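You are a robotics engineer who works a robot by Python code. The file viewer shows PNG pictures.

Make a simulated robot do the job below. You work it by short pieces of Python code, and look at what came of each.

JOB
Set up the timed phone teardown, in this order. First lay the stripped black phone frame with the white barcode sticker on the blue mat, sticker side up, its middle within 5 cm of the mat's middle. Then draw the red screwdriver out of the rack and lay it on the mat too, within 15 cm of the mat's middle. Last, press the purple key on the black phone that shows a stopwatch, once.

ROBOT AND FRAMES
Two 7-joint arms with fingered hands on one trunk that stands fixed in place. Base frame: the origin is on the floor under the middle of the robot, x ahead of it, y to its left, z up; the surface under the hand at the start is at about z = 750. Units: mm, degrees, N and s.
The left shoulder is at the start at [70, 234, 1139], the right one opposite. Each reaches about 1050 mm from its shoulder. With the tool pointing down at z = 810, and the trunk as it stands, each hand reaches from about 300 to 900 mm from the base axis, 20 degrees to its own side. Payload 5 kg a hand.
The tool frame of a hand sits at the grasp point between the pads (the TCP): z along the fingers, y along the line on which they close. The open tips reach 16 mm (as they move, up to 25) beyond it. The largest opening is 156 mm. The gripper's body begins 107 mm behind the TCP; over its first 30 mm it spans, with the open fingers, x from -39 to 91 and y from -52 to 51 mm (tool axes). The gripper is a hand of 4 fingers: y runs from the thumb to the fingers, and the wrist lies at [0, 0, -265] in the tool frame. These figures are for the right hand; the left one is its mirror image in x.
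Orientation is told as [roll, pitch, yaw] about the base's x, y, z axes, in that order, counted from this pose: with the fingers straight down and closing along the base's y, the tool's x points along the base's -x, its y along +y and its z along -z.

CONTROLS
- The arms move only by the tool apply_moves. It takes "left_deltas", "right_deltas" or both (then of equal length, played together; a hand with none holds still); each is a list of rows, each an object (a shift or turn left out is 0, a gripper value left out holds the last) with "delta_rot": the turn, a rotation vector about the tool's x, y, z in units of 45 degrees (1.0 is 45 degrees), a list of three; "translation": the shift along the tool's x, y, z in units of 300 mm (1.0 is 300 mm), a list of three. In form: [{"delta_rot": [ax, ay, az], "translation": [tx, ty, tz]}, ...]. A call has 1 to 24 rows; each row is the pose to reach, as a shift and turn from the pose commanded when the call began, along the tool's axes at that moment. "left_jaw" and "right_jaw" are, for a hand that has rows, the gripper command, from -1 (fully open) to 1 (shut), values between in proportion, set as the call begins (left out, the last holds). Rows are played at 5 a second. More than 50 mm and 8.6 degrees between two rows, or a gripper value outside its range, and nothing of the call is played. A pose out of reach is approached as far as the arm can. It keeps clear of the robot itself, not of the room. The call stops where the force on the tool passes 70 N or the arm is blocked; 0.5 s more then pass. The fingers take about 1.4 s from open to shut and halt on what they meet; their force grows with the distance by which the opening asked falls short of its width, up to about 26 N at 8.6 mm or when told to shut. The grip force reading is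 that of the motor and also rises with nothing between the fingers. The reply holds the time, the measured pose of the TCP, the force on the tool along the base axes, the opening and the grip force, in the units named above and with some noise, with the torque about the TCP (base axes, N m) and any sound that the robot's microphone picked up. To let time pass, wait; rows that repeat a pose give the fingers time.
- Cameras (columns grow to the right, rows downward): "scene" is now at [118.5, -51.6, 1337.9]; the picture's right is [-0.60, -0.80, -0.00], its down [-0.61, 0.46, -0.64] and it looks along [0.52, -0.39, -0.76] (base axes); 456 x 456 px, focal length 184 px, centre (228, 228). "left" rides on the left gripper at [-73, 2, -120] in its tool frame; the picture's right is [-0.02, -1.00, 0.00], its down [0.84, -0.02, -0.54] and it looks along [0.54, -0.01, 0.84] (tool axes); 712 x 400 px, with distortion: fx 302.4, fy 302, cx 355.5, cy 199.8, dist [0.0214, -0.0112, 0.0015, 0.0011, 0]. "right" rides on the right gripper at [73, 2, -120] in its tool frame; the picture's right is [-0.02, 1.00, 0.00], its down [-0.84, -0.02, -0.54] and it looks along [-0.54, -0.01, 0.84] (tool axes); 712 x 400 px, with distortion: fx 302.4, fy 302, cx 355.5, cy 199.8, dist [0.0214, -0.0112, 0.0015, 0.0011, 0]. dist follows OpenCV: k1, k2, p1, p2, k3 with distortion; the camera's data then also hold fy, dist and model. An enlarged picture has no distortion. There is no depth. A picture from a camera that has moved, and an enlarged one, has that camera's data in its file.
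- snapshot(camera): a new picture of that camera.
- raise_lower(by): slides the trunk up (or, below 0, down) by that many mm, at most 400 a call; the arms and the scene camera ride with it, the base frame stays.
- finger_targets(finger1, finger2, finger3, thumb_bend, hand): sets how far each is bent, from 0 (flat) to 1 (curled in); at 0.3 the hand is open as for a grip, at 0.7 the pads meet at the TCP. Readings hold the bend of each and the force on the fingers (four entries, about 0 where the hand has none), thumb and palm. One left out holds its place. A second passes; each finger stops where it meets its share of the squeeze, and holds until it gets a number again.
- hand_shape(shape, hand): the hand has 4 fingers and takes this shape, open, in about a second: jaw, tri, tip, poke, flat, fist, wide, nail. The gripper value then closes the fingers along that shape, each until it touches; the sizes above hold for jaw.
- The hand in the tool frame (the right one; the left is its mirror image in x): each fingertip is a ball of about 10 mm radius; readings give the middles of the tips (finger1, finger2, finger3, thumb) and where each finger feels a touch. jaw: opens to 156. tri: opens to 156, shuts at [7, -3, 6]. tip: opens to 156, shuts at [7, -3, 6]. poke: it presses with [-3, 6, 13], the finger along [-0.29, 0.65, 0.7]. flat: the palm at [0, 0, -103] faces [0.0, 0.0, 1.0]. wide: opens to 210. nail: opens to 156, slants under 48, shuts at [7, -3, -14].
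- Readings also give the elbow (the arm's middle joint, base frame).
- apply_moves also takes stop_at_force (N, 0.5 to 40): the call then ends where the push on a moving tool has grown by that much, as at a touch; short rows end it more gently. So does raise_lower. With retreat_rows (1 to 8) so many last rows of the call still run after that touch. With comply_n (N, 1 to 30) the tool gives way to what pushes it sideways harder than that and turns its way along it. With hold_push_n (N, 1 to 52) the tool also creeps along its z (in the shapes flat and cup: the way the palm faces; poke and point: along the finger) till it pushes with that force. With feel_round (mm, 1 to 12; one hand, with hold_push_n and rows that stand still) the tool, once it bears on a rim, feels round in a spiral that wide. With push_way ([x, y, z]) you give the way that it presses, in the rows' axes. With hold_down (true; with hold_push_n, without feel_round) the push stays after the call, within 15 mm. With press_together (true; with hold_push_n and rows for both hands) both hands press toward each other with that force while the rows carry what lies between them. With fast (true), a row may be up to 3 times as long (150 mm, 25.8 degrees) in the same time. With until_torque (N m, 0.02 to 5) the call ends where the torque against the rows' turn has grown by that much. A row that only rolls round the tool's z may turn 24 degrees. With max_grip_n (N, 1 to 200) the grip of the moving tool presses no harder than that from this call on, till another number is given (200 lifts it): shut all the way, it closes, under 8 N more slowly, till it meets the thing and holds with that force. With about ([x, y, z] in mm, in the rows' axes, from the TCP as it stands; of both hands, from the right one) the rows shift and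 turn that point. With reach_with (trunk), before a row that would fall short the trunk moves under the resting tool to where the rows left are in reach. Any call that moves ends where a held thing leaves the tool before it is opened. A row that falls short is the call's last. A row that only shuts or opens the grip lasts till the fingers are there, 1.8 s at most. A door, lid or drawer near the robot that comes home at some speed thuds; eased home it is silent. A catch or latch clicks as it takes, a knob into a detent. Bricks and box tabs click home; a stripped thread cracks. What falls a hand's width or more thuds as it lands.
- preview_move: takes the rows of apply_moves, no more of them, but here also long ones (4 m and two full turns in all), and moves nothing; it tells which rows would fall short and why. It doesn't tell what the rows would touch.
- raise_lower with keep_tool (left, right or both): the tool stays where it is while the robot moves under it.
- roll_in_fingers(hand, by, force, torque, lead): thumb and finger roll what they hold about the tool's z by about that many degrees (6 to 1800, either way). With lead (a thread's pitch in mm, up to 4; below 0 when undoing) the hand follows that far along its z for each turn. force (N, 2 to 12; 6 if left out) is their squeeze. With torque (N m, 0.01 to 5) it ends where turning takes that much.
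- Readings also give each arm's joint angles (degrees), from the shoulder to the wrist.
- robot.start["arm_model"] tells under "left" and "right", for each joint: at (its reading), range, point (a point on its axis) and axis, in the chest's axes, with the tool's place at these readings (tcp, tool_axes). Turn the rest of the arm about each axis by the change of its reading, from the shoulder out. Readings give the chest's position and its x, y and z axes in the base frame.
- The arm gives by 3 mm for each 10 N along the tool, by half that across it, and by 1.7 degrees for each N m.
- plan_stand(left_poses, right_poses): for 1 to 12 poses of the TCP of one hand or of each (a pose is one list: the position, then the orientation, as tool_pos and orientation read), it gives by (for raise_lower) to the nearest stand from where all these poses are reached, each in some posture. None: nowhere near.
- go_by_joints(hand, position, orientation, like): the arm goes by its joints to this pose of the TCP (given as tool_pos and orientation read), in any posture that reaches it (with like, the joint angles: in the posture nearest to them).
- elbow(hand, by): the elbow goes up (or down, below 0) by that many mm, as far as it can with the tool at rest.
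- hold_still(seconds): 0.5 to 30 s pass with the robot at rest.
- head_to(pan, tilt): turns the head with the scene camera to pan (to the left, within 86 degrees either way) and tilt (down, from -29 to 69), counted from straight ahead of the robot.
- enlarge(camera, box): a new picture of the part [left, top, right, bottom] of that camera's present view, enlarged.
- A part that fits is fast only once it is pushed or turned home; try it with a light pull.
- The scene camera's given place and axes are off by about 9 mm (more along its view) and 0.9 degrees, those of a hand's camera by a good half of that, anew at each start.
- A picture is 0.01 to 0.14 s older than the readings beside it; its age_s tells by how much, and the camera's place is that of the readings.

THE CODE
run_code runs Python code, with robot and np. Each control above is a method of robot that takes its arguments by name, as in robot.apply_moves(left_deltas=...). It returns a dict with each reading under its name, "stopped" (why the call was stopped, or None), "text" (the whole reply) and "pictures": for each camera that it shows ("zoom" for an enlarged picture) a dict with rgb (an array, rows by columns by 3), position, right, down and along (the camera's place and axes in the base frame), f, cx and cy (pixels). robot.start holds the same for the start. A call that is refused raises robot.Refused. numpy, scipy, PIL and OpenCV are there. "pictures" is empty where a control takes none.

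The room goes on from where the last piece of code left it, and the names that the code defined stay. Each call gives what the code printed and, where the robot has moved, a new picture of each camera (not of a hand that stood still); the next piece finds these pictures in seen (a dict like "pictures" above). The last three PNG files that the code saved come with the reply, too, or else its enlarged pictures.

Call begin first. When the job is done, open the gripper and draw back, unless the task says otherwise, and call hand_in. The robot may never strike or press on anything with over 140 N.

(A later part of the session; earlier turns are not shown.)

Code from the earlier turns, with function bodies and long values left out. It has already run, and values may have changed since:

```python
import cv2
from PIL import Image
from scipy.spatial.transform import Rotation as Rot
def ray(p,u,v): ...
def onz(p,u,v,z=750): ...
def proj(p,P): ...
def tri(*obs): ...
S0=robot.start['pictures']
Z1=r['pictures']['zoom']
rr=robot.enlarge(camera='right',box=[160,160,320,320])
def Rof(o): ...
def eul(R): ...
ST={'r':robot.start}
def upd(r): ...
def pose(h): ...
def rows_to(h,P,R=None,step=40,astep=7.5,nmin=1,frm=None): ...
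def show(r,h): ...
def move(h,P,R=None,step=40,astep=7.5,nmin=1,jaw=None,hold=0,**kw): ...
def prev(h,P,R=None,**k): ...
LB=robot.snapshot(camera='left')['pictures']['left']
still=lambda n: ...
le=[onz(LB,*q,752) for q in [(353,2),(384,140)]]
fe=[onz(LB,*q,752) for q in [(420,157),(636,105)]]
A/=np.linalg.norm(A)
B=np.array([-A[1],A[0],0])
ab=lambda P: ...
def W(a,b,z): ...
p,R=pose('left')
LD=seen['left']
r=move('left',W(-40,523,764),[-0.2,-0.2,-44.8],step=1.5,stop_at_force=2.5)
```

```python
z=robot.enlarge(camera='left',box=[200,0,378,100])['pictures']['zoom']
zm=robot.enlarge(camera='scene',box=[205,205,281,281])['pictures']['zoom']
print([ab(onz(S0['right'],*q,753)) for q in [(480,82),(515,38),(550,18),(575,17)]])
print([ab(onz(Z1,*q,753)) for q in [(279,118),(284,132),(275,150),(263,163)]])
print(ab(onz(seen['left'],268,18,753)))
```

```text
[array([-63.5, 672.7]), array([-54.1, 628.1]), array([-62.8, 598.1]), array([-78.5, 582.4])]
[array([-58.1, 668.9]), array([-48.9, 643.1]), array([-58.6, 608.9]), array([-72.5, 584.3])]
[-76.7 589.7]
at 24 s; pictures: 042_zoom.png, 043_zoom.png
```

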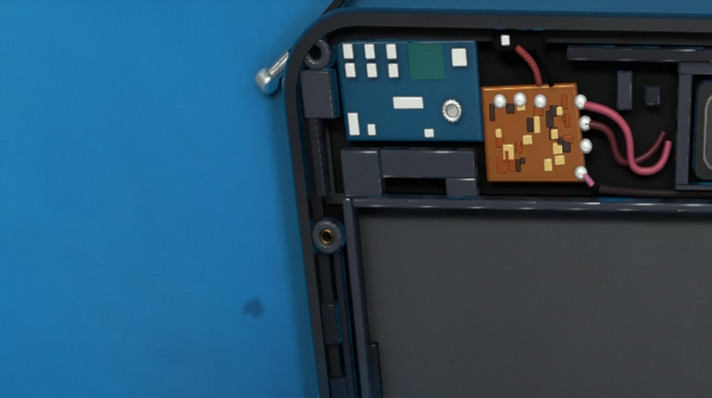

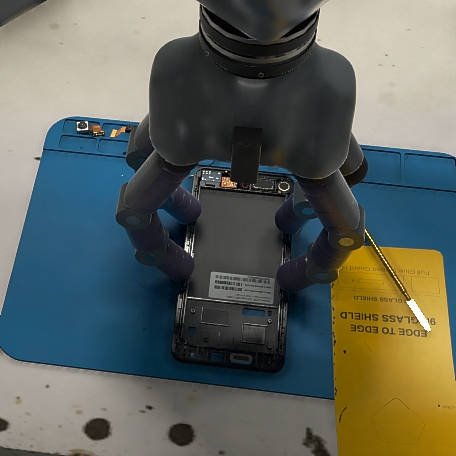

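```python
p,R=pose('left')
r=move('left',p+[0,0,7],R,step=2.5)
r=move('left',W(-29,517,780),[-0.2,-0.2,-44.6],step=4)
r=move('left',W(-29,517,766),[-0.2,-0.2,-44.6],step=1.2,stop_at_force=2.5)
print(ab(pose('left')[0]))
z=robot.enlarge(camera='left',box=[200,0,378,100])['pictures']['zoom']
```

```text
t 24.8 stop None | pos [400.9, -335.6, 779.7] ori [-0.2, -0.3, -44.4] F [0.7, -0.2, 0.5] M [-0.01, -0.02, -0.02] w 49.4 gF 8.1 ff [6.0, 5.7, 6.8, 0.0, 4.6, 0.0]
   joints [77.1, -18.9, -91.0, 63.7, -102.4, 87.1, -51.5] elbow [387.2, 90.1, 1071.1] chest [0.1, -1.0, 1142.7]
   > left joints allow a turn about the tool's z of: [120.0, -220.0]
t 26.0 stop None | pos [388.5, -343.0, 779.8] ori [-0.2, -0.3, -44.4] F [0.0, 0.3, 0.0] M [0.01, -0.01, 0.02] w 49.4 gF 8.0 ff [6.0, 5.6, 6.7, 0.0, 4.6, 0.1]
   joints [77.0, -19.9, -91.2, 63.7, -102.4, 87.2, -50.4] elbow [384.8, 81.9, 1072.5] chest [-0.0, -1.0, 1142.7]
   > left joints allow a turn about the tool's z of: [120.0, -220.0]
t 28.4 stop stopped in row 10 (left hand): the force on the tool changed by as much as was asked; the commanded pose now lies on the row's line, as far along as the tool got | pos [390.0, -342.8, 771.9] ori [-0.3, -0.1, -44.9] F [0.7, 0.8, 1.2] M [0.05, 0.11, 0.0] w 49.3 gF 7.9 ff [5.7, 6.0, 7.9, 0.0, 4.2, 0.0]
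   joints [76.5, -20.0, -91.8, 63.1, -102.5, 86.6, -51.2] elbow [381.3, 82.7, 1068.4] chest [-0.0, -0.9, 1142.7]
   > left joints allow a turn about the tool's z of: [120.0, -220.0]
   > stopped in row 10 (left hand): the force on the tool changed by as much as was asked; the commanded pose now lies on the row's line, as far along as the tool got
[-28.3 518.5]
at 28 s; pictures: scene, left, 047_zoom.png
```

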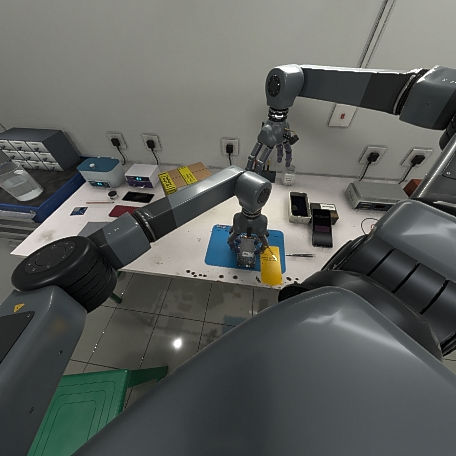

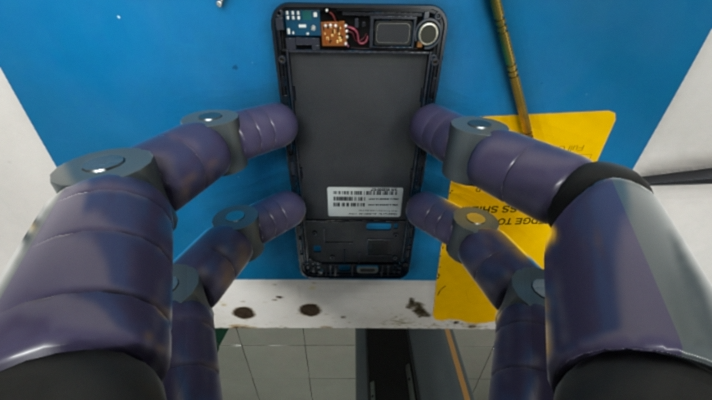

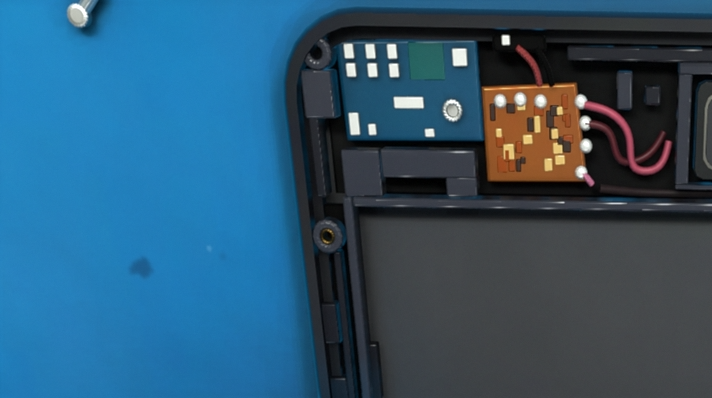

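```python
r=upd(robot.apply_moves(left_deltas=still(5),left_jaw=1-2*74/156)); show(r,'left')
print(r['left_fingertips'],r.get('left_touch'))
p,R=pose('left')
r=move('left',p+[0,0,20],R,step=5)
r=move('left',W(-33,590,900),[0,0,-44.6],step=30,hold=1)
LE=robot.snapshot(camera='left')['pictures']['left']
```

```text
t 30.2 stop None | pos [390.3, -342.9, 771.5] ori [-0.2, -0.2, -45.0] F [1.2, 1.1, -0.4] M [0.01, 0.04, -0.02] w 73.5 gF 0.1 ff [0.0, 0.0, 0.0, 0.0, 0.0, 0.1]
   joints [76.5, -20.0, -91.8, 63.2, -102.6, 86.5, -51.1] elbow [380.1, 82.6, 1065.9] chest [0.1, -1.0, 1142.7]
   > left joints allow a turn about the tool's z of: [120.0, -220.0]
[[-21.5, 46.8, 5.8], [22.1, 46.9, 5.8], [22.0, -46.8, 6.5], [-21.6, -46.8, 6.0]] None
t 31.3 stop None | pos [390.4, -343.0, 792.0] ori [-0.3, -0.2, -45.0] F [0.0, -0.5, 0.2] M [0.0, 0.02, 0.02] w 73.5 gF 0.0 ff [0.1, 0.0, 0.0, 0.0, 0.1, 0.1]
   joints [78.0, -19.9, -90.5, 64.1, -101.7, 87.9, -50.8] elbow [379.5, 82.5, 1075.3] chest [-0.1, -1.1, 1142.7]
   > left joints allow a turn about the tool's z of: [120.0, -220.0]
t 32.4 stop None | pos [411.7, -359.8, 836.3] ori [-0.2, -0.1, -45.0] F [-0.1, -0.3, 0.0] M [0.0, 0.01, 0.02] w 73.5 gF 0.0 ff [0.0, 0.0, 0.0, 0.1, 0.0, 0.0]
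   joints [82.3, -23.4, -88.1, 57.3, -98.5, 90.0, -54.3] elbow [378.3, 63.9, 1103.0] chest [0.5, -0.9, 1143.9]
   > left hand out of reach, approached as far as the arm can: row 3 (row 3: joint 2 at its end (1 is at the shoulder); short by 25.0 mm and 0.0 degrees)
   > left joints allow a turn about the tool's z of: [110.0, -70.0]
at 32 s; pictures: scene, left
```

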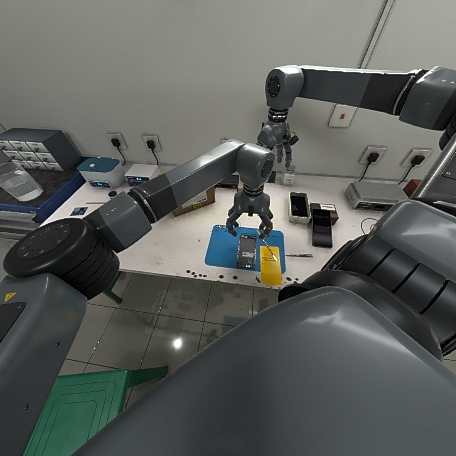

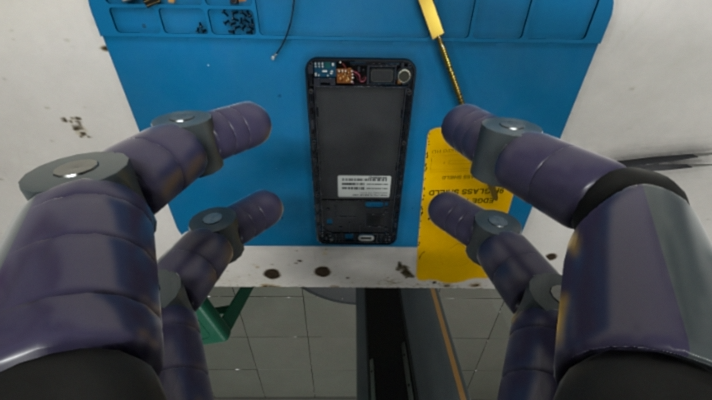

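```python
print('frame ends',[ab(onz(LE,*q,757)) for q in [(362,57),(357,243)]])
r=move('left',[470,-200,900],[0,0,-40])
r=move('left',[560,100,1000],[0,0,-10])
```

```text
frame ends [array([-27.1, 593.3]), array([-27.5, 446.1])]
t 33.9 stop None | pos [469.1, -200.7, 899.2] ori [-0.2, -0.2, -39.9] F [0.6, -0.1, 0.0] M [0.01, 0.03, 0.01] w 73.5 gF 0.0 ff [0.1, 0.0, 0.1, 0.0, 0.1, 0.0]
   joints [86.6, 3.2, -83.9, 82.6, -94.2, 95.2, -50.9] elbow [421.3, 222.0, 1128.8] chest [0.5, -0.4, 1143.9]
   > left joints allow a turn about the tool's z of: [120.0, -220.0]
t 36.4 stop None | pos [559.7, 98.9, 1001.3] ori [0.1, 0.2, -9.7] F [0.0, 0.7, 0.1] M [-0.05, 0.0, -0.01] w 73.5 gF 0.0 ff [0.1, 0.0, 0.0, 0.0, 0.1, 0.0]
   joints [90.8, 42.8, -75.6, 96.5, -87.7, 105.1, -45.8] elbow [348.7, 446.8, 1158.1] chest [0.5, -0.4, 1143.9]
   > left joints allow a turn about the tool's z of: [120.0, -220.0]
at 36 s; pictures: scene, left
```

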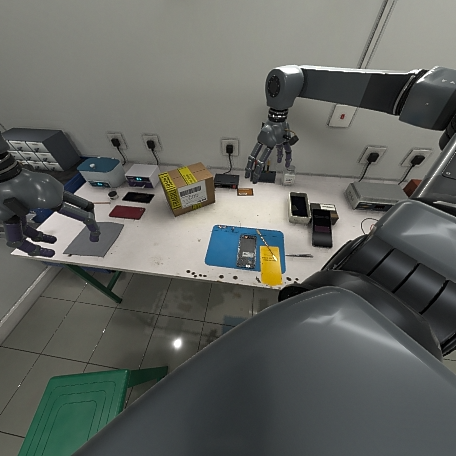

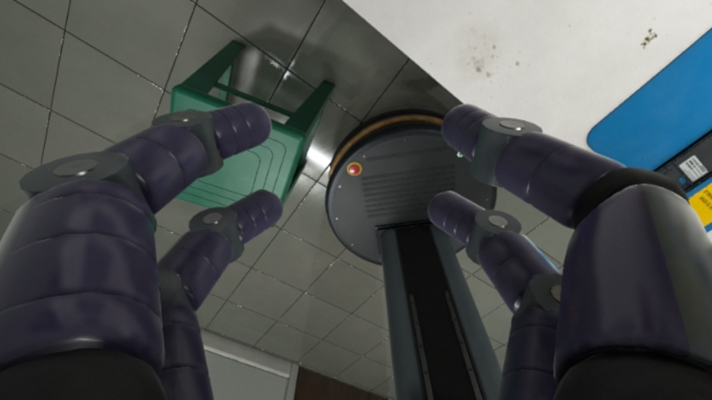

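```python
print(ab(pose('right')[0]))
prev('right',W(-10,800,950),[0,0,-44.5])
r=move('right',W(10,800,950),[0,0,-44.5],hold=1)
RA=robot.snapshot(camera='right')['pictures']['right']
c=proj(RA,W(0,975,810));print(c)
ra=robot.enlarge(camera='right',box=[int(c[0]-178),int(c[1]-100),int(c[0]+178),int(c[1]+100)])['pictures']['zoom']
```

```text
[ 25.2 764.7]
every row is in reach
right fingertips at the last pose, as now bent (base frame): [[624.0, -475.0, 944.0], [655.0, -505.0, 944.0], [534.0, -630.0, 944.0], [502.0, -599.0, 944.0]]
t 38.0 stop None | pos [565.5, -566.0, 950.6] ori [-0.2, 0.4, -44.6] F [0.1, 0.3, 0.7] M [-0.02, -0.01, 0.02] w 155.8 gF 0.0 ff [0.0, 0.1, 0.1, 0.0, 0.1, 0.1]
   joints [-17.5, 115.3, 2.9, 80.5, -63.0, 79.6, 127.1] elbow [148.0, -549.9, 1277.6] chest [0.7, -0.5, 1143.9]
   > right joints allow a turn about the tool's z of: [60.0, -300.0]
[366.9 258.1]
at 38 s; pictures: scene, right, 060_zoom.png
```

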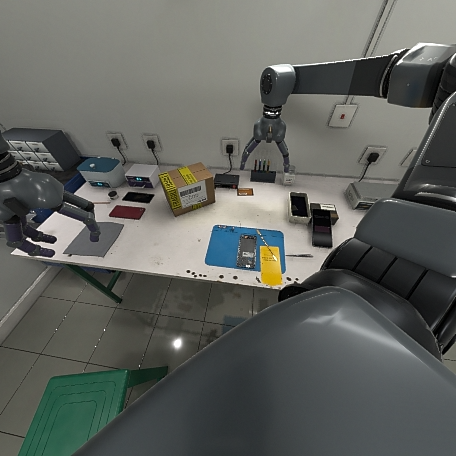

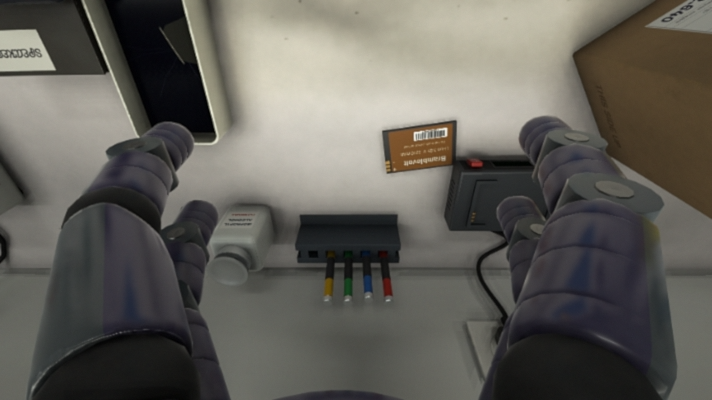

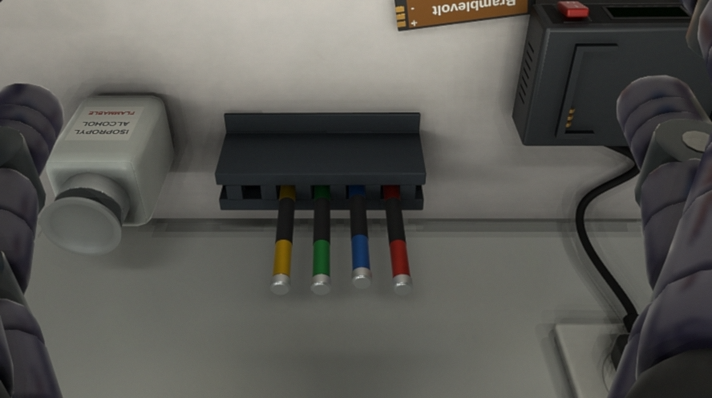

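```python
r=move('right',W(-60,860,945),[0,0,-44.5],hold=1)
RB=robot.snapshot(camera='right')['pictures']['right']
c=proj(RB,W(0,975,810));print(c)
rb=robot.enlarge(camera='right',box=[int(c[0]-150),int(c[1]-95),int(c[0]+206),int(c[1]+105)])['pictures']['zoom']
```

```text
t 39.2 stop None | pos [653.0, -560.9, 944.1] ori [0.2, -0.1, -44.2] F [-1.5, -0.8, 0.2] M [0.02, -0.05, 0.0] w 155.8 gF 0.1 ff [0.0, 0.0, 0.1, 0.0, 0.1, 0.0]
   joints [-41.3, 127.0, 14.7, 63.7, -50.2, 76.1, 121.2] elbow [238.4, -507.5, 1289.1] chest [-1.5, 0.1, 1144.6]
   > right joints allow a turn about the tool's z of: [50.0, -290.0]
[302.9 221. ]
at 39 s; pictures: scene, right, 064_zoom.png
```

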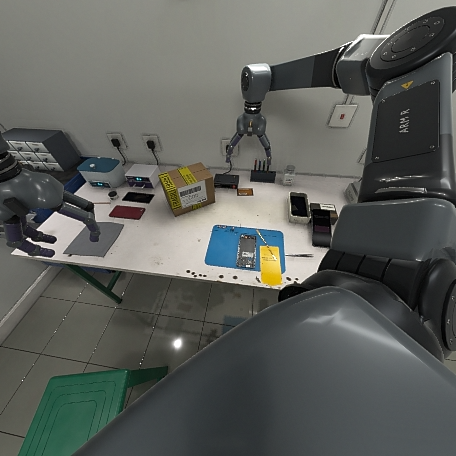

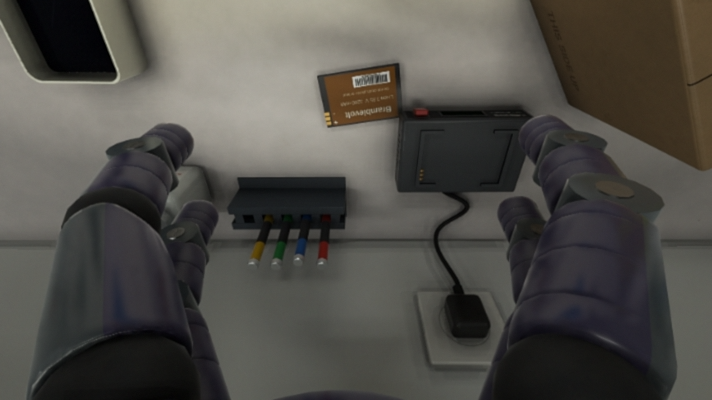

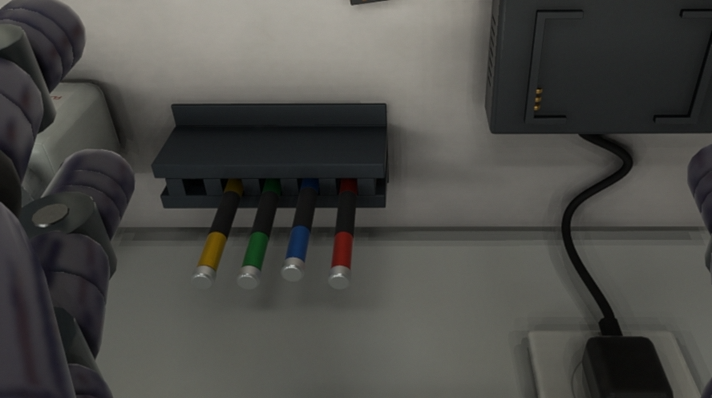

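```python
def abz(P): return np.array([*ab(P),P[2]])
R0z=rr['pictures']['zoom']
def T(n,*o):
    X,e=tri(*o); print(n,abz(X),e); return X
capR=T('red cap',(ra,402,287),(rb,339,282),(R0z,368,350))
T('blue cap',(ra,362,281),(rb,293,272),(R0z,329,320))
T('green cap',(ra,321,287),(rb,248,282))
T('red/black',(ra,398,240),(rb,344,232),(R0z,386,293))
T('black/red low',(ra,393,198),(rb,348,192),(R0z,407,240))
T('red/cap',(ra,401,274),(rb,341,265),(R0z,373,335))
T('base front R',(ra,420,113),(rb,387,103),(R0z,493,168))
T('base front L',(ra,224,113),(rb,172,104),(R0z,283,24))
T('top front R',(ra,426,177),(rb,388,169),(R0z,452,245))
T('base back R',(ra,423,209),(rb,385,207))
T('socket corner',(RA,467,321),(RB,417,291))
T('charger top BL',(RA,450,230),(RB,398,191))
T('charger switch',(RA,475,163),(RB,421,112))
T('box corner',(RA,574,54),(RB,570,104))
print('wall-table',abz(onz(ra,300,220,750)),abz(onz(rb,300,228,750)))
print('box',[abz(onz(RB,*q,750)) for q in [(570,104),(530,0)]])
print('redcap dia',np.linalg.norm(onz(rb,328,282,capR[2])-onz(rb,350,282,capR[2])))
S=seen['scene']
zb_=robot.enlarge(camera='scene',box=[150,130,300,230])['pictures']['zoom']
zr_=robot.enlarge(camera='scene',box=[225,125,301,201])['pictures']['zoom']
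```

```text
red cap [-22.7 989.3 860.2] [1.5, 1.3, 2.2]
blue cap [ -1.3 985.2 858.6] [1.5, 0.5, 1.6]
green cap [ 21.8 994.7 855.6] [0.0, 0.0]
red/black [-22.4 989.  827.3] [1.0, 0.3, 0.8]
black/red low [-22.1 988.  793.5] [1.3, 0.4, 1.7]
red/cap [-22.7 988.1 852.1] [1.6, 0.6, 1.2]
base front R [-43.7 959.6 742.7] [1.9, 0.5, 2.3]
base front L [ 86.7 957.5 742.3] [1.3, 0.5, 1.6]
top front R [-43.8 980.1 785.2] [1.1, 1.2, 0.6]
base back R [ -41.9 1004.7  787.8] [0.3, 0.3]
socket corner [-122.3 1058.8  834.4] [0.6, 0.6]
charger top BL [-102.3  959.6  779.4] [0.4, 0.4]
charger switch [-121.9  876.9  765.4] [0.5, 0.5]
box corner [ 241.7  667.1 1467.6] [16.8, 16.8]
wall-table [  42.  1051.2  750. ] [  18.7 1051.4  750. ]
box [array([-276.3,  876.7,  750. ]), array([-209.4,  786.4,  750. ])]
redcap dia 10.361561662773415
at 39 s; pictures: 066_zoom.png, 067_zoom.png
```

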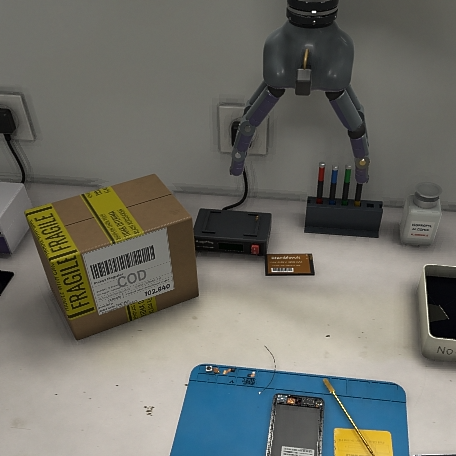

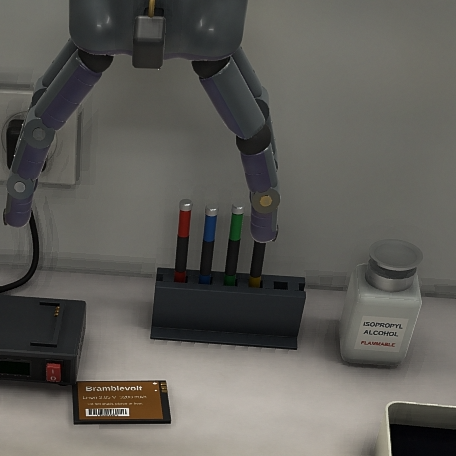

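```python
from scipy.optimize import least_squares
AM=robot.start['arm_model']['right']
Q0=np.array(AM['at']);PT=np.array(AM['point']);AX=np.array(AM['axis']);AX/=np.linalg.norm(AX,axis=1)[:,None]
LO,HI=np.array(AM['range']).T
def fk(q,chest=None):
    chest=np.array(ST['r']['chest position']) if chest is None else np.array(chest)
    R=np.eye(3);t=np.zeros(3);pts=[]
    for i in range(7):
        pts.append(R@PT[i]+t+chest)
        Ri=Rot.from_rotvec(AX[i]*np.radians(q[i]-Q0[i])).as_matrix()
        t=R@(PT[i]-Ri@PT[i])+t;R=R@Ri
    return R@np.array(AM['tcp'])+t+chest,R@np.array(AM['tool_axes']).T,np.array(pts)
p,R,pts=fk(ST['r']['right_joint angles']);print(p,eul(R),pts[3])
def ik(P,Rg,q0,chest=None,wq=0.02):
    def f(q):
        p,R,_=fk(q,chest)
        return np.r_[p-P,Rot.from_matrix(Rg.T@R).as_rotvec(degrees=True)*5,wq*(q-q0)]
    s=least_squares(f,np.clip(q0,LO+1.1,HI-1.1),bounds=(LO+1,HI-1),max_nfev=60)
    return s.x,np.linalg.norm(s.fun[:6])
Zv=np.array([0,0,1.])
def pickR(th,psi,cam=1):
    # hand comes from the left (-a), turned psi toward the front
    h=np.cos(np.radians(psi))*A+np.sin(np.radians(psi))*B
    z=np.sin(np.radians(th))*h-np.cos(np.radians(th))*Zv
    x=cam*(-np.cos(np.radians(th))*h-np.sin(np.radians(th))*Zv)
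    return np.array([x,np.cross(z,x),z]).T
def placeR(th,phi,cam=1):
    u=np.array([np.cos(np.radians(phi)),np.sin(np.radians(phi)),0])
    z=-np.sin(np.radians(th))*Zv+np.cos(np.radians(th))*u
    x=cam*(np.cos(np.radians(th))*Zv+np.sin(np.radians(th))*u)
    return np.array([x,np.cross(z,x),z]).T
rng=np.random.default_rng(0)
def sols(P,Rg,n=14,chest=None):
    out=[]
    for i in range(n):
        q,e=ik(P,Rg,rng.uniform(LO*0.7,HI*0.8),chest,0.005)
        if e<1:
            pts=fk(q,chest)[2]; out.append((min((q-LO).min(),(HI-q).min()),q,pts))
    out.sort(key=lambda x:-x[0])
    for m,q,pts in out[:6]: print('  m',round(m),q,'elb',abz(pts[3]),'wr',abz(pts[5]))
    return out
for cam in (1,-1):
    print('pick',cam,eul(pickR(40,12,cam))); sols(W(-35,985,830),pickR(40,12,cam))
    for phi in (-45,0,45):
        print('place',cam,phi); sols(W(-120,520,785),placeR(40,phi,cam),n=8)
```

```text
[ 652.3 -559.9  944.2] [  0.2  -0.2 -44.1] [ 236.2 -508.8 1287.7]
pick 1 [   0.   -40.  -122.4]
place 1 -45
  m 10 [-29.5   2.9 -25.2 134.4 -54.9 -82.7 152. ] elb [224.9 109.6 824. ] wr [-122.   317.3  955. ]
  m 3 [  11.8   59.2  -63.6  140.7  -12.1 -109.7 -159.8] elb [284.  453.2 946.9] wr [-122.   317.3  955. ]
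place 1 0
place 1 45
  m 14 [  -6.1  122.2  -33.9  129.7 -139.2  -15.1  -47.5] elb [ 306.2  459.4 1312.8] wr [ 82.7 518.  955. ]
  m 9 [ 44.2 110.5 -94.1 135.1  -6.9   8.2 153.1] elb [ 408.2  403.4 1209.4] wr [ 82.7 518.  955. ]
  m 4 [114.4 -19.1 135.4 127.3 -61.7 -91.4 -64.7] elb [-171.   374.7 1264. ] wr [ 82.7 518.  955. ]
  m 2 [ 30.1 112.6 -79.2 142.4  42.1   3.4 108.7] elb [ 392.4  414.1 1238.9] wr [ 82.7 517.9 955. ]
  m 1 [129.3   1.8 145.7 126.3 -76.2 -71.6 -73.2] elb [ -62.   438.9 1345.9] wr [ 82.7 518.  955. ]
  m 1 [ 19.1 114.6 -54.4 143.  132.9  -3.   32.6] elb [ 370.   428.  1266.3] wr [ 82.7 518.  955. ]
pick -1 [ 0.  40.  57.6]
place -1 -45
  m 9 [-27.4   9.3 -26.8 134.8 -51.4 -87.  -24.1] elb [243.3 145.8 821.2] wr [-122.   317.3  955.1]
  m 9 [-26.1  13.1 -27.9 135.  -49.3 -89.4 -21.7] elb [253.  167.6 821.3] wr [-122.   317.4  955.1]
  m 1 [ 169.   137.9  138.3  137.8  -29.2 -104.7    0.9] elb [295.2 345.2 869.6] wr [-121.9  317.4  955.1]
  m 1 [  46.1   66.1  -96.4  143.     1.6 -109.5   35.4] elb [ 253.4  514.7 1022.8] wr [-122.   317.4  955.1]
place -1 0
place -1 45
  m 18 [-43.7  32.4  31.  126.1 -96.3  60.4  32.7] elb [388.2 226.4 917.2] wr [ 82.6 518.  955.1]
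  m 15 [  71.   110.7 -114.3  129.2  -44.3   16.2    7.7] elb [ 427.8  381.4 1163.3] wr [ 82.6 518.1 955.1]
  m 14 [  64.5  110.2 -109.5  130.1  -37.7   14.2    1.8] elb [ 423.6  387.3 1174.8] wr [ 82.6 518.1 955.1]
  m 1 [ -17.5  -12.7   28.1  142.9   46.6 -101.  -147.8] elb [127.7 114.1 805.7] wr [ 82.6 518.  955.1]
  m 1 [-65.   55.2  36.9 126.3 -78.4  37.1  31.2] elb [ 442.   310.6 1043. ] wr [ 82.6 518.1 955.1]
at 39 s; pictures: none, as the robot has not moved
```

```python
r=move('right',W(20,740,950),[0,0,-20])
RC=robot.snapshot(camera='right')['pictures']['right']
ims=[]
for sh in ('tip','tri','nail'):
    r=upd(robot.hand_shape(shape=sh,hand='right')); print(sh,'open',r['right_fingertips'],r['right_bend'])
    r=upd(robot.apply_moves(right_deltas=still(5),right_jaw=1-2*30/156)); print(sh,'30',r['right_fingertips'],r['right_bend'],r['right_grip_width'])
    a=robot.snapshot(camera='right')['pictures']['right']['rgb']
    c=proj(r['pictures']['scene'],pose('right')[0]+[0,0,50]) if 'scene' in r['pictures'] else proj(robot.snapshot(camera='scene')['pictures']['scene'],pose('right')[0]+[0,0,50])
    b=robot.enlarge(camera='scene',box=[int(c[0]-45),int(c[1]-45),int(c[0]+45),int(c[1]+45)])['pictures']['zoom']['rgb']
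    ims.append(np.hstack([a,cv2.resize(b,(400,400))]))
Image.fromarray(np.vstack(ims)).save('shapes.png')
```

```text
t 40.6 stop None | pos [517.7, -527.7, 948.8] ori [0.0, -0.3, -20.0] F [-0.1, -0.5, -0.3] M [0.0, -0.02, -0.01] w 155.8 gF 0.0 ff [0.1, 0.0, 0.0, 0.0, 0.1, 0.1]
   joints [5.0, 105.2, -8.3, 93.5, -75.1, 85.8, 111.3] elbow [96.0, -575.0, 1232.4] chest [-0.7, 0.5, 1144.1]
   > right joints allow a turn about the tool's z of: [60.0, -280.0]
tip open [[21.6, 86.9, 6.3], [-21.8, 86.5, 6.0], [-22.4, -87.2, 6.0], [21.9, -87.0, 6.3]] [0.3, 0.3, 0.3, 0.3]
tip 30 [[21.2, 23.9, 7.3], [-22.8, 24.2, 7.0], [-22.5, -24.4, 7.4], [22.1, -24.7, 7.0]] [0.62, 0.62, 0.62, 0.63] 28.5
tri open [[21.3, 85.8, 7.2], [-21.8, 85.9, 6.9], [-22.3, -85.3, 6.3], [22.5, -86.8, 7.0]] [0.31, 0.31, 0.31, 0.33]
tri 30 [[22.2, 24.4, 6.2], [-22.0, 24.2, 5.8], [-22.0, -23.3, 5.5], [22.8, -25.0, 5.8]] [0.63, 0.63, 0.63, 0.62] 29.9
nail open [[21.6, 85.8, 7.6], [-22.2, 86.2, 6.4], [-22.2, -86.6, 6.6], [22.6, -85.7, 7.2]] [0.31, 0.31, 0.31, 0.33]
nail 30 [[21.6, 25.0, -14.1], [-22.7, 24.6, -14.6], [-21.9, -24.8, -14.2], [21.1, -25.4, -13.8]] [0.68, 0.68, 0.68, 0.51] 30.3
at 54 s; pictures: scene, right, shapes.png
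```

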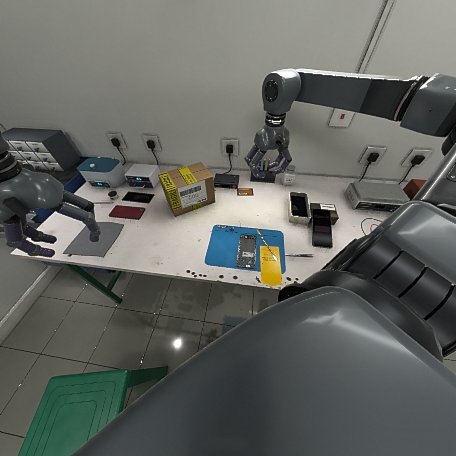

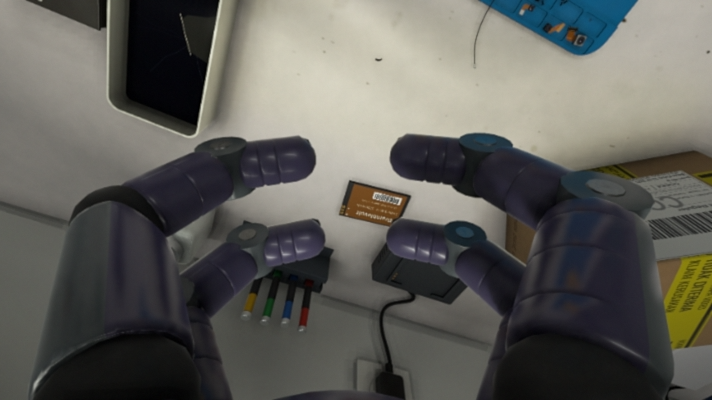

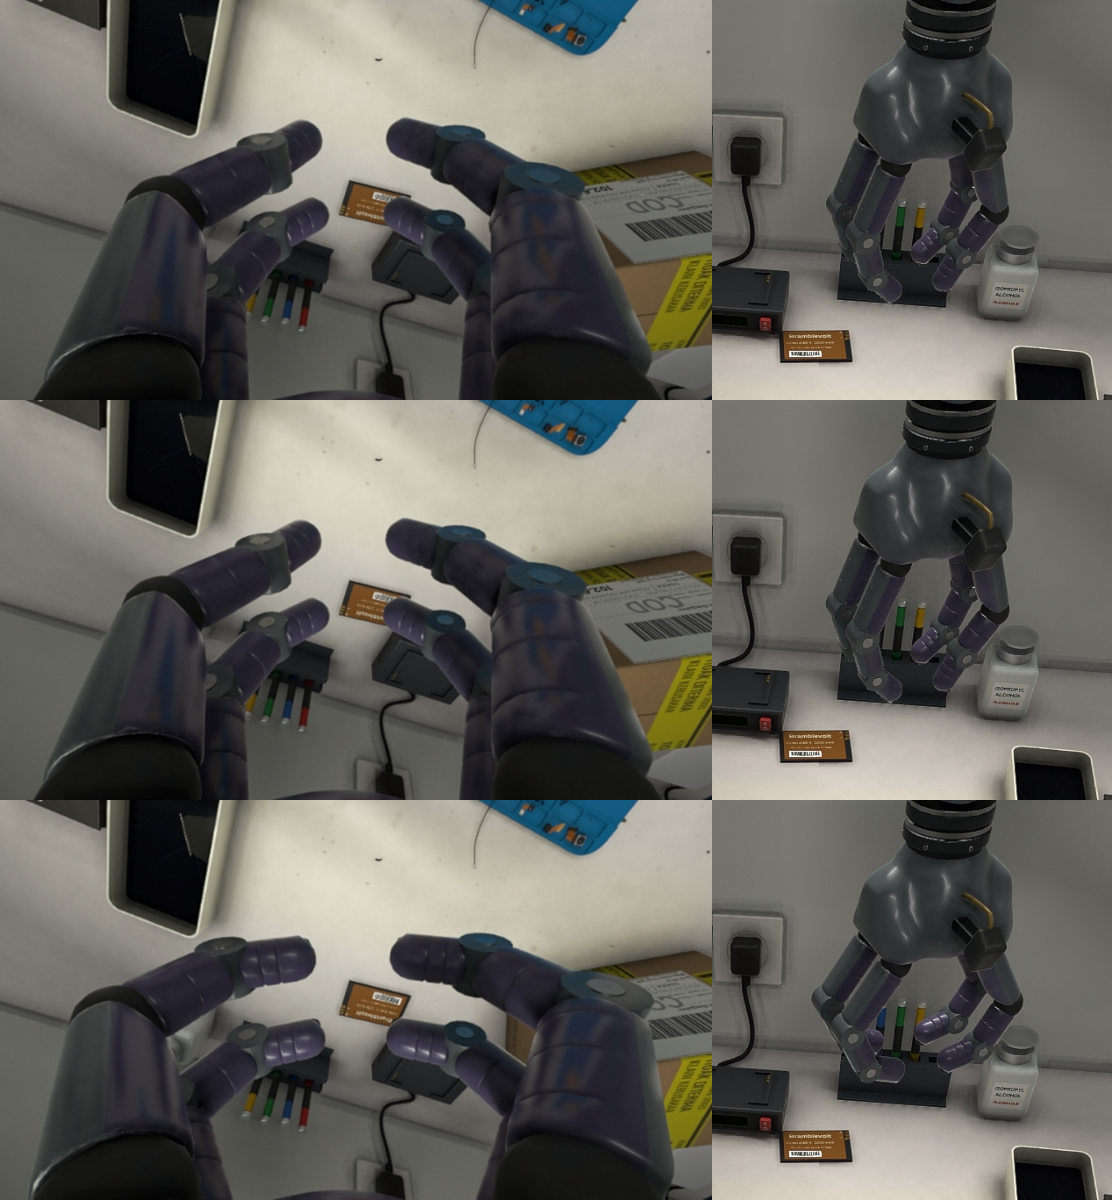

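```python
r=upd(robot.hand_shape(shape='jaw',hand='right'))
views=[(S0['right'],robot.start)]
VW=[]
def grab():
    r=robot.snapshot(camera='right'); p=r['pictures']['right']; VW.append(p); return p
def Rtilt(yaw,tilt,roll=0):
    return Rot.from_euler('z',yaw,degrees=True).as_matrix()@Rof([roll,tilt,0])
for P,R in [(W(40,850,945),Rtilt(-10,0)),(W(80,900,945),Rtilt(25,0)),(W(60,930,935),Rtilt(45,0,12))]:
    r=move('right',P,R,jaw=1-2*110/156,hold=3); grab()
Image.fromarray(np.vstack([v['rgb'] for v in VW])).save('views.png')
```

```text
t 56.4 stop None | pos [578.6, -624.8, 947.6] ori [-0.2, -0.1, -9.9] F [-0.4, 0.4, -0.5] M [0.0, 0.0, 0.0] w 107.0 gF 0.0 ff [0.0, 0.1, 0.1, 0.1, 0.0, 0.0]
   joints [-26.2, 113.6, 10.2, 69.5, -63.9, 81.5, 85.0] elbow [164.5, -554.0, 1261.1] chest [-0.7, 0.4, 1143.6]
   > right joints allow a turn about the tool's z of: [90.0, -260.0]
t 58.1 stop None | pos [587.2, -689.2, 944.0] ori [0.3, -0.2, 24.9] F [0.5, 0.1, 0.0] M [0.02, -0.02, 0.0] w 107.0 gF 0.0 ff [0.0, 0.0, 0.0, 0.0, 0.1, 0.0]
   joints [-36.6, 114.9, 14.9, 56.0, -59.6, 82.5, 40.2] elbow [188.9, -553.0, 1249.3] chest [-0.6, 0.3, 1143.6]
   > right joints allow a turn about the tool's z of: [150.0, -210.0]
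t 61.4 stop None | pos [621.2, -693.6, 935.5] ori [11.7, 0.4, 45.2] F [-0.6, 0.3, 0.7] M [0.02, 0.02, -0.03] w 107.0 gF 0.0 ff [0.0, 0.0, 0.1, 0.0, 0.0, 0.1]
   joints [-66.1, 138.0, -18.6, 24.9, 1.5, 94.3, -0.5] elbow [315.8, -476.6, 1216.4] chest [-1.1, -1.1, 1141.5]
   > right joints allow a turn about the tool's z of: [180.0, -170.0]
at 61 s; pictures: scene, right, views.png
```

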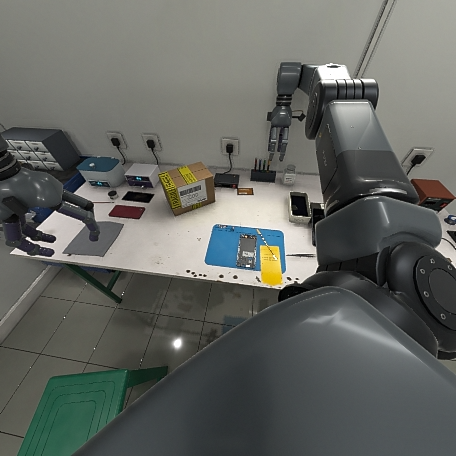

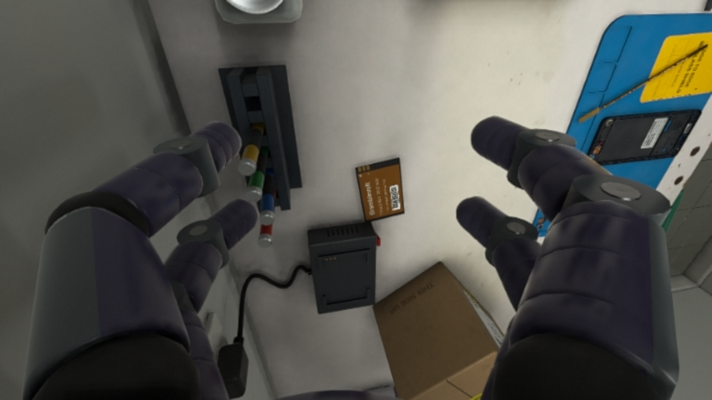

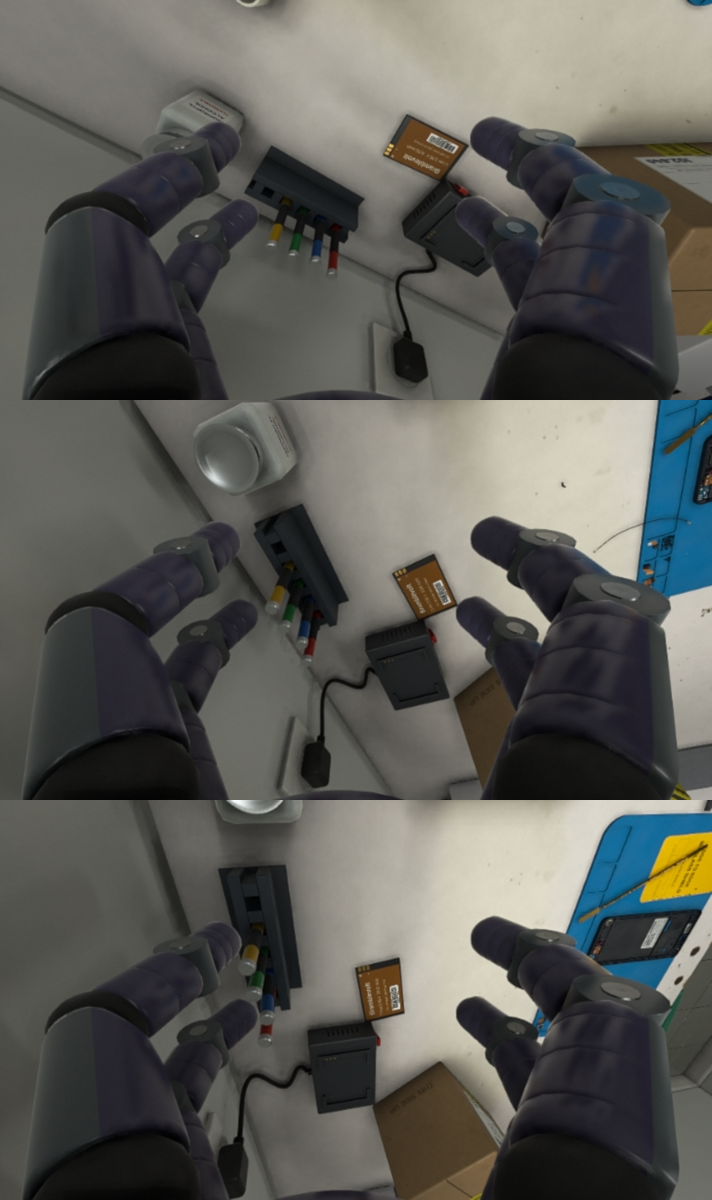

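```python
VV=[S0['right'],RA,RB,VW[0],VW[1],VW[2]]
OBS=dict(
 b1=[(337,163),(382,130),(317,75),(406,114),(392,173),(355,166)],
 b2=[(389,196),(457,120),(399,63),(468,145),(434,154),(400,157)],
 b3=[None,(455,164),(402,117),(438,181),(419,221),(404,213)],
 b4=[(314,194),(386,174),(327,128),(383,155),None,None],
 red=[(243,300),(390,299),(322,262),(332,272),(308,257),(266,241)],
 yel=[None,(327,299),(254,263),(271,243),(272,210),(246,168)],
 rL=[(212,170),(299,215),(237,178),(272,146),(303,104),(286,64)],
 rR=[(295,227),(398,215),(346,177),(364,197),(348,199),(302,187)])
# battery corner identity is checked by projection
Xb={k:tri(*[(VV[i],*OBS[k][i]) for i in range(4) if OBS[k][i]])[0] for k in OBS}
for k in Xb: print(k,abz(Xb[k]),[proj(v,Xb[k]).round() for v in VV])
def sheet(keys,X,fn,half=14,sc=5):
    rows=[]
    for k in keys:
        row=[]
        for v in VV:
            c=np.round(proj(v,X[k])).astype(int)
            im=cv2.getRectSubPix(v['rgb'],(2*half+1,2*half+1),(float(c[0]),float(c[1])))
            im=cv2.resize(im,None,fx=sc,fy=sc,interpolation=cv2.INTER_CUBIC)
            im=np.clip(im.astype(float)*1.4,0,255).astype(np.uint8)
            m=im.shape[0]//2; cv2.drawMarker(im,(m,m),(255,0,255),cv2.MARKER_CROSS,9,1)
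            cv2.putText(im,f'{c[0]},{c[1]}',(2,12),0,0.4,(0,255,0),1); row.append(im)
        rows.append(np.hstack(row))
    Image.fromarray(np.vstack(rows)).save(fn)
sheet(list(OBS),Xb,'crops.png')
```

```text
b1 [-20.3 844.6 742.8] [array([336., 164.]), array([382., 130.]), array([318.,  76.]), array([407., 112.]), array([432., 154.]), array([395., 157.])]
b2 [-101.6  834.9  742.6] [array([388., 197.]), array([457., 119.]), array([400.,  63.]), array([468., 144.]), array([455., 205.]), array([400., 213.])]
b3 [-108.3  891.   738.6] [array([362., 223.]), array([454., 164.]), array([402., 118.]), array([439., 180.]), array([414., 220.]), array([357., 221.])]
b4 [-26.4 896.9 747.1] [array([312., 195.]), array([387., 173.]), array([327., 128.]), array([383., 154.]), array([391., 175.]), array([352., 169.])]
red [-22.9 991.7 855.5] [array([243., 300.]), array([390., 299.]), array([322., 263.]), array([333., 271.]), array([307., 259.]), array([260., 240.])]
yel [ 43.8 993.6 852.2] [array([187., 269.]), array([328., 299.]), array([253., 264.]), array([271., 242.]), array([270., 204.]), array([238., 162.])]
rL [ 86.1 957.2 744.4] [array([209., 171.]), array([300., 215.]), array([237., 178.]), array([272., 144.]), array([303., 105.]), array([282.,  66.])]
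rR [-44.1 962.4 739.1] [array([294., 228.]), array([398., 213.]), array([346., 177.]), array([364., 197.]), array([347., 200.]), array([296., 187.])]
at 61 s; pictures: crops.png
```

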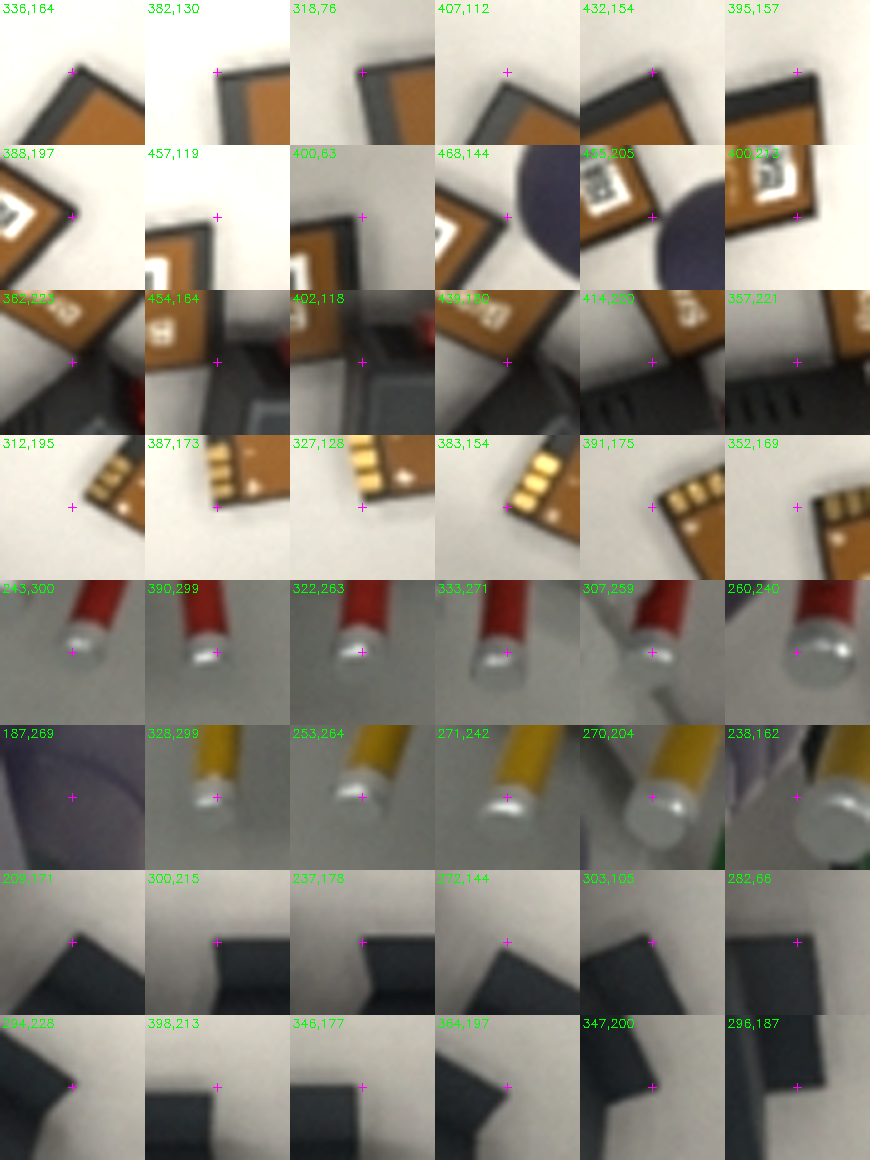

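```python
OBS=dict(
b1=[(337.2,162.6),(382,130.5),(317.2,75.2),(406.6,114),(433.4,153.4),(398.8,157)],
b2=[(389.2,196.2),(456,120),(398.6,62.6),(468,145.4),(457,205.4),(404,213)],
b4=[(314.2,193),(386,173),(327,126.4),(382.6,154.8),(392,172.6),(355,167)],
red=[(244.6,301),(388.6,301),(321.5,264),(331.2,274),(307,262),(264.4,242.5)],
yel=[None,(327.4,301.5),(252.5,266),(271,245.5),(271,209),(245,168.5)],
rL=[(210.2,169),(299.2,214.4),(236.6,176.8),(271,145.4),(302,103),(285,64.5)],
rR=[(294.8,227),(397,214),(345,176.5),(364,198.6),(348.4,200),(301.5,186.8)],
speck=[(410.5,55),None,None,None,(563,85),None],
sock=[None,(467,321),(417,291),(371,321),None,None])
def corr(p,c):
    M=np.array([p['right'],p['down'],p['along']]).T
    M2=M@Rot.from_rotvec(c[3:6],degrees=True).as_matrix()
    q=dict(p);q['position']=p['position']+M@c[:3];q['right'],q['down'],q['along']=M2.T
    return q
keys=list(OBS)
X0=np.array([tri(*[(VV[i],*o) for i,o in enumerate(OBS[k]) if o])[0] for k in keys])
def res(x,zc=True):
    c=x[:6];X=x[6:].reshape(-1,3);V=[corr(v,c) for v in VV];out=[]
    for j,k in enumerate(keys):
        for i,o in enumerate(OBS[k]):
            if o: out+=list((proj(V[i],X[j])-o)/0.7)
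    out+=list(c[:3]/5)+list(c[3:]/0.5)
    if zc:
        out+=[(X[keys.index('speck')][2]-750)/1,(X[keys.index('rL')][2]-753)/2,(X[keys.index('rR')][2]-753)/2,(X[keys.index('b4')][2]-754.5)/1.5]
    return np.array(out)
for zc in (False,True):
    s=least_squares(res,np.r_[np.zeros(6),X0.ravel()],args=(zc,))
    print('cam',np.round(s.x[:6],2).tolist(),'rms',np.sqrt(np.mean(s.fun**2)))
    for k,X in zip(keys,s.x[6:].reshape(-1,3)): print(' ',k,abz(X))
CR=s.x[:6]; C=lambda p:corr(p,CR)
for n,o in dict(redblack=[(ra,398,240),(rb,344,232),(R0z,386,293)],low=[(ra,393,198),(rb,348,192),(R0z,407,240)],topfront=[(ra,426,177),(rb,388,169),(R0z,452,245)],blue=[(ra,362,283),(rb,293,274),(VW[2],267,216)],green=[(ra,321,289),(rb,248,283),(VW[2],254,196)],bottle=[(ra,82,228),(VW[1],227,58)]).items():
    T(n,*[(C(a),b,c) for a,b,c in o])
print('wall-table',abz(onz(C(ra),300,220,750)),abz(onz(C(rb),300,228,750)))
```

```text
cam [4.83, 5.87, -15.14, -0.08, -0.76, -0.65] rms 0.9100057255102891
  b1 [-19.1 842.8 755.8]
  b2 [-100.   832.3  757.2]
  b4 [-25.2 895.7 757.1]
  red [-23.9 990.8 872.4]
  yel [ 42.4 991.3 872.4]
  rL [ 89.6 958.1 756.7]
  rR [-42.5 959.7 755.7]
  speck [  6.2 701.9 753.6]
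  sock [-127.7 1069.7  838.5]
cam [4.38, 4.5, -13.37, -0.05, -0.71, -0.67] rms 0.9035026506207596
  b1 [-18.8 842.6 753.3]
  b2 [-99.8 832.  754.7]
  b4 [-25.  895.6 754.6]
  red [-23.7 990.7 869.9]
  yel [ 42.6 991.2 869.9]
  rL [ 89.8 958.1 754. ]
  rR [-42.4 959.6 753.1]
  speck [  6.4 701.6 750.3]
  sock [-127.8 1069.8  835.8]
redblack [-23.1 988.8 839. ] [0.3, 0.7, 0.8]
low [-22.2 987.7 805.3] [0.3, 0.2, 0.2]
topfront [-43.9 979.1 797.1] [0.9, 1.6, 2.2]
blue [ -1.3 985.6 870.3] [1.5, 1.3, 2.7]
green [ 20.1 990.1 872. ] [0.3, 0.8, 1.2]
bottle [154.2 968.1 847.5] [1.5, 1.5]
wall-table [  43.7 1062.8  750. ] [  22.6 1061.3  750. ]
at 61 s; pictures: none, as the robot has not moved
```

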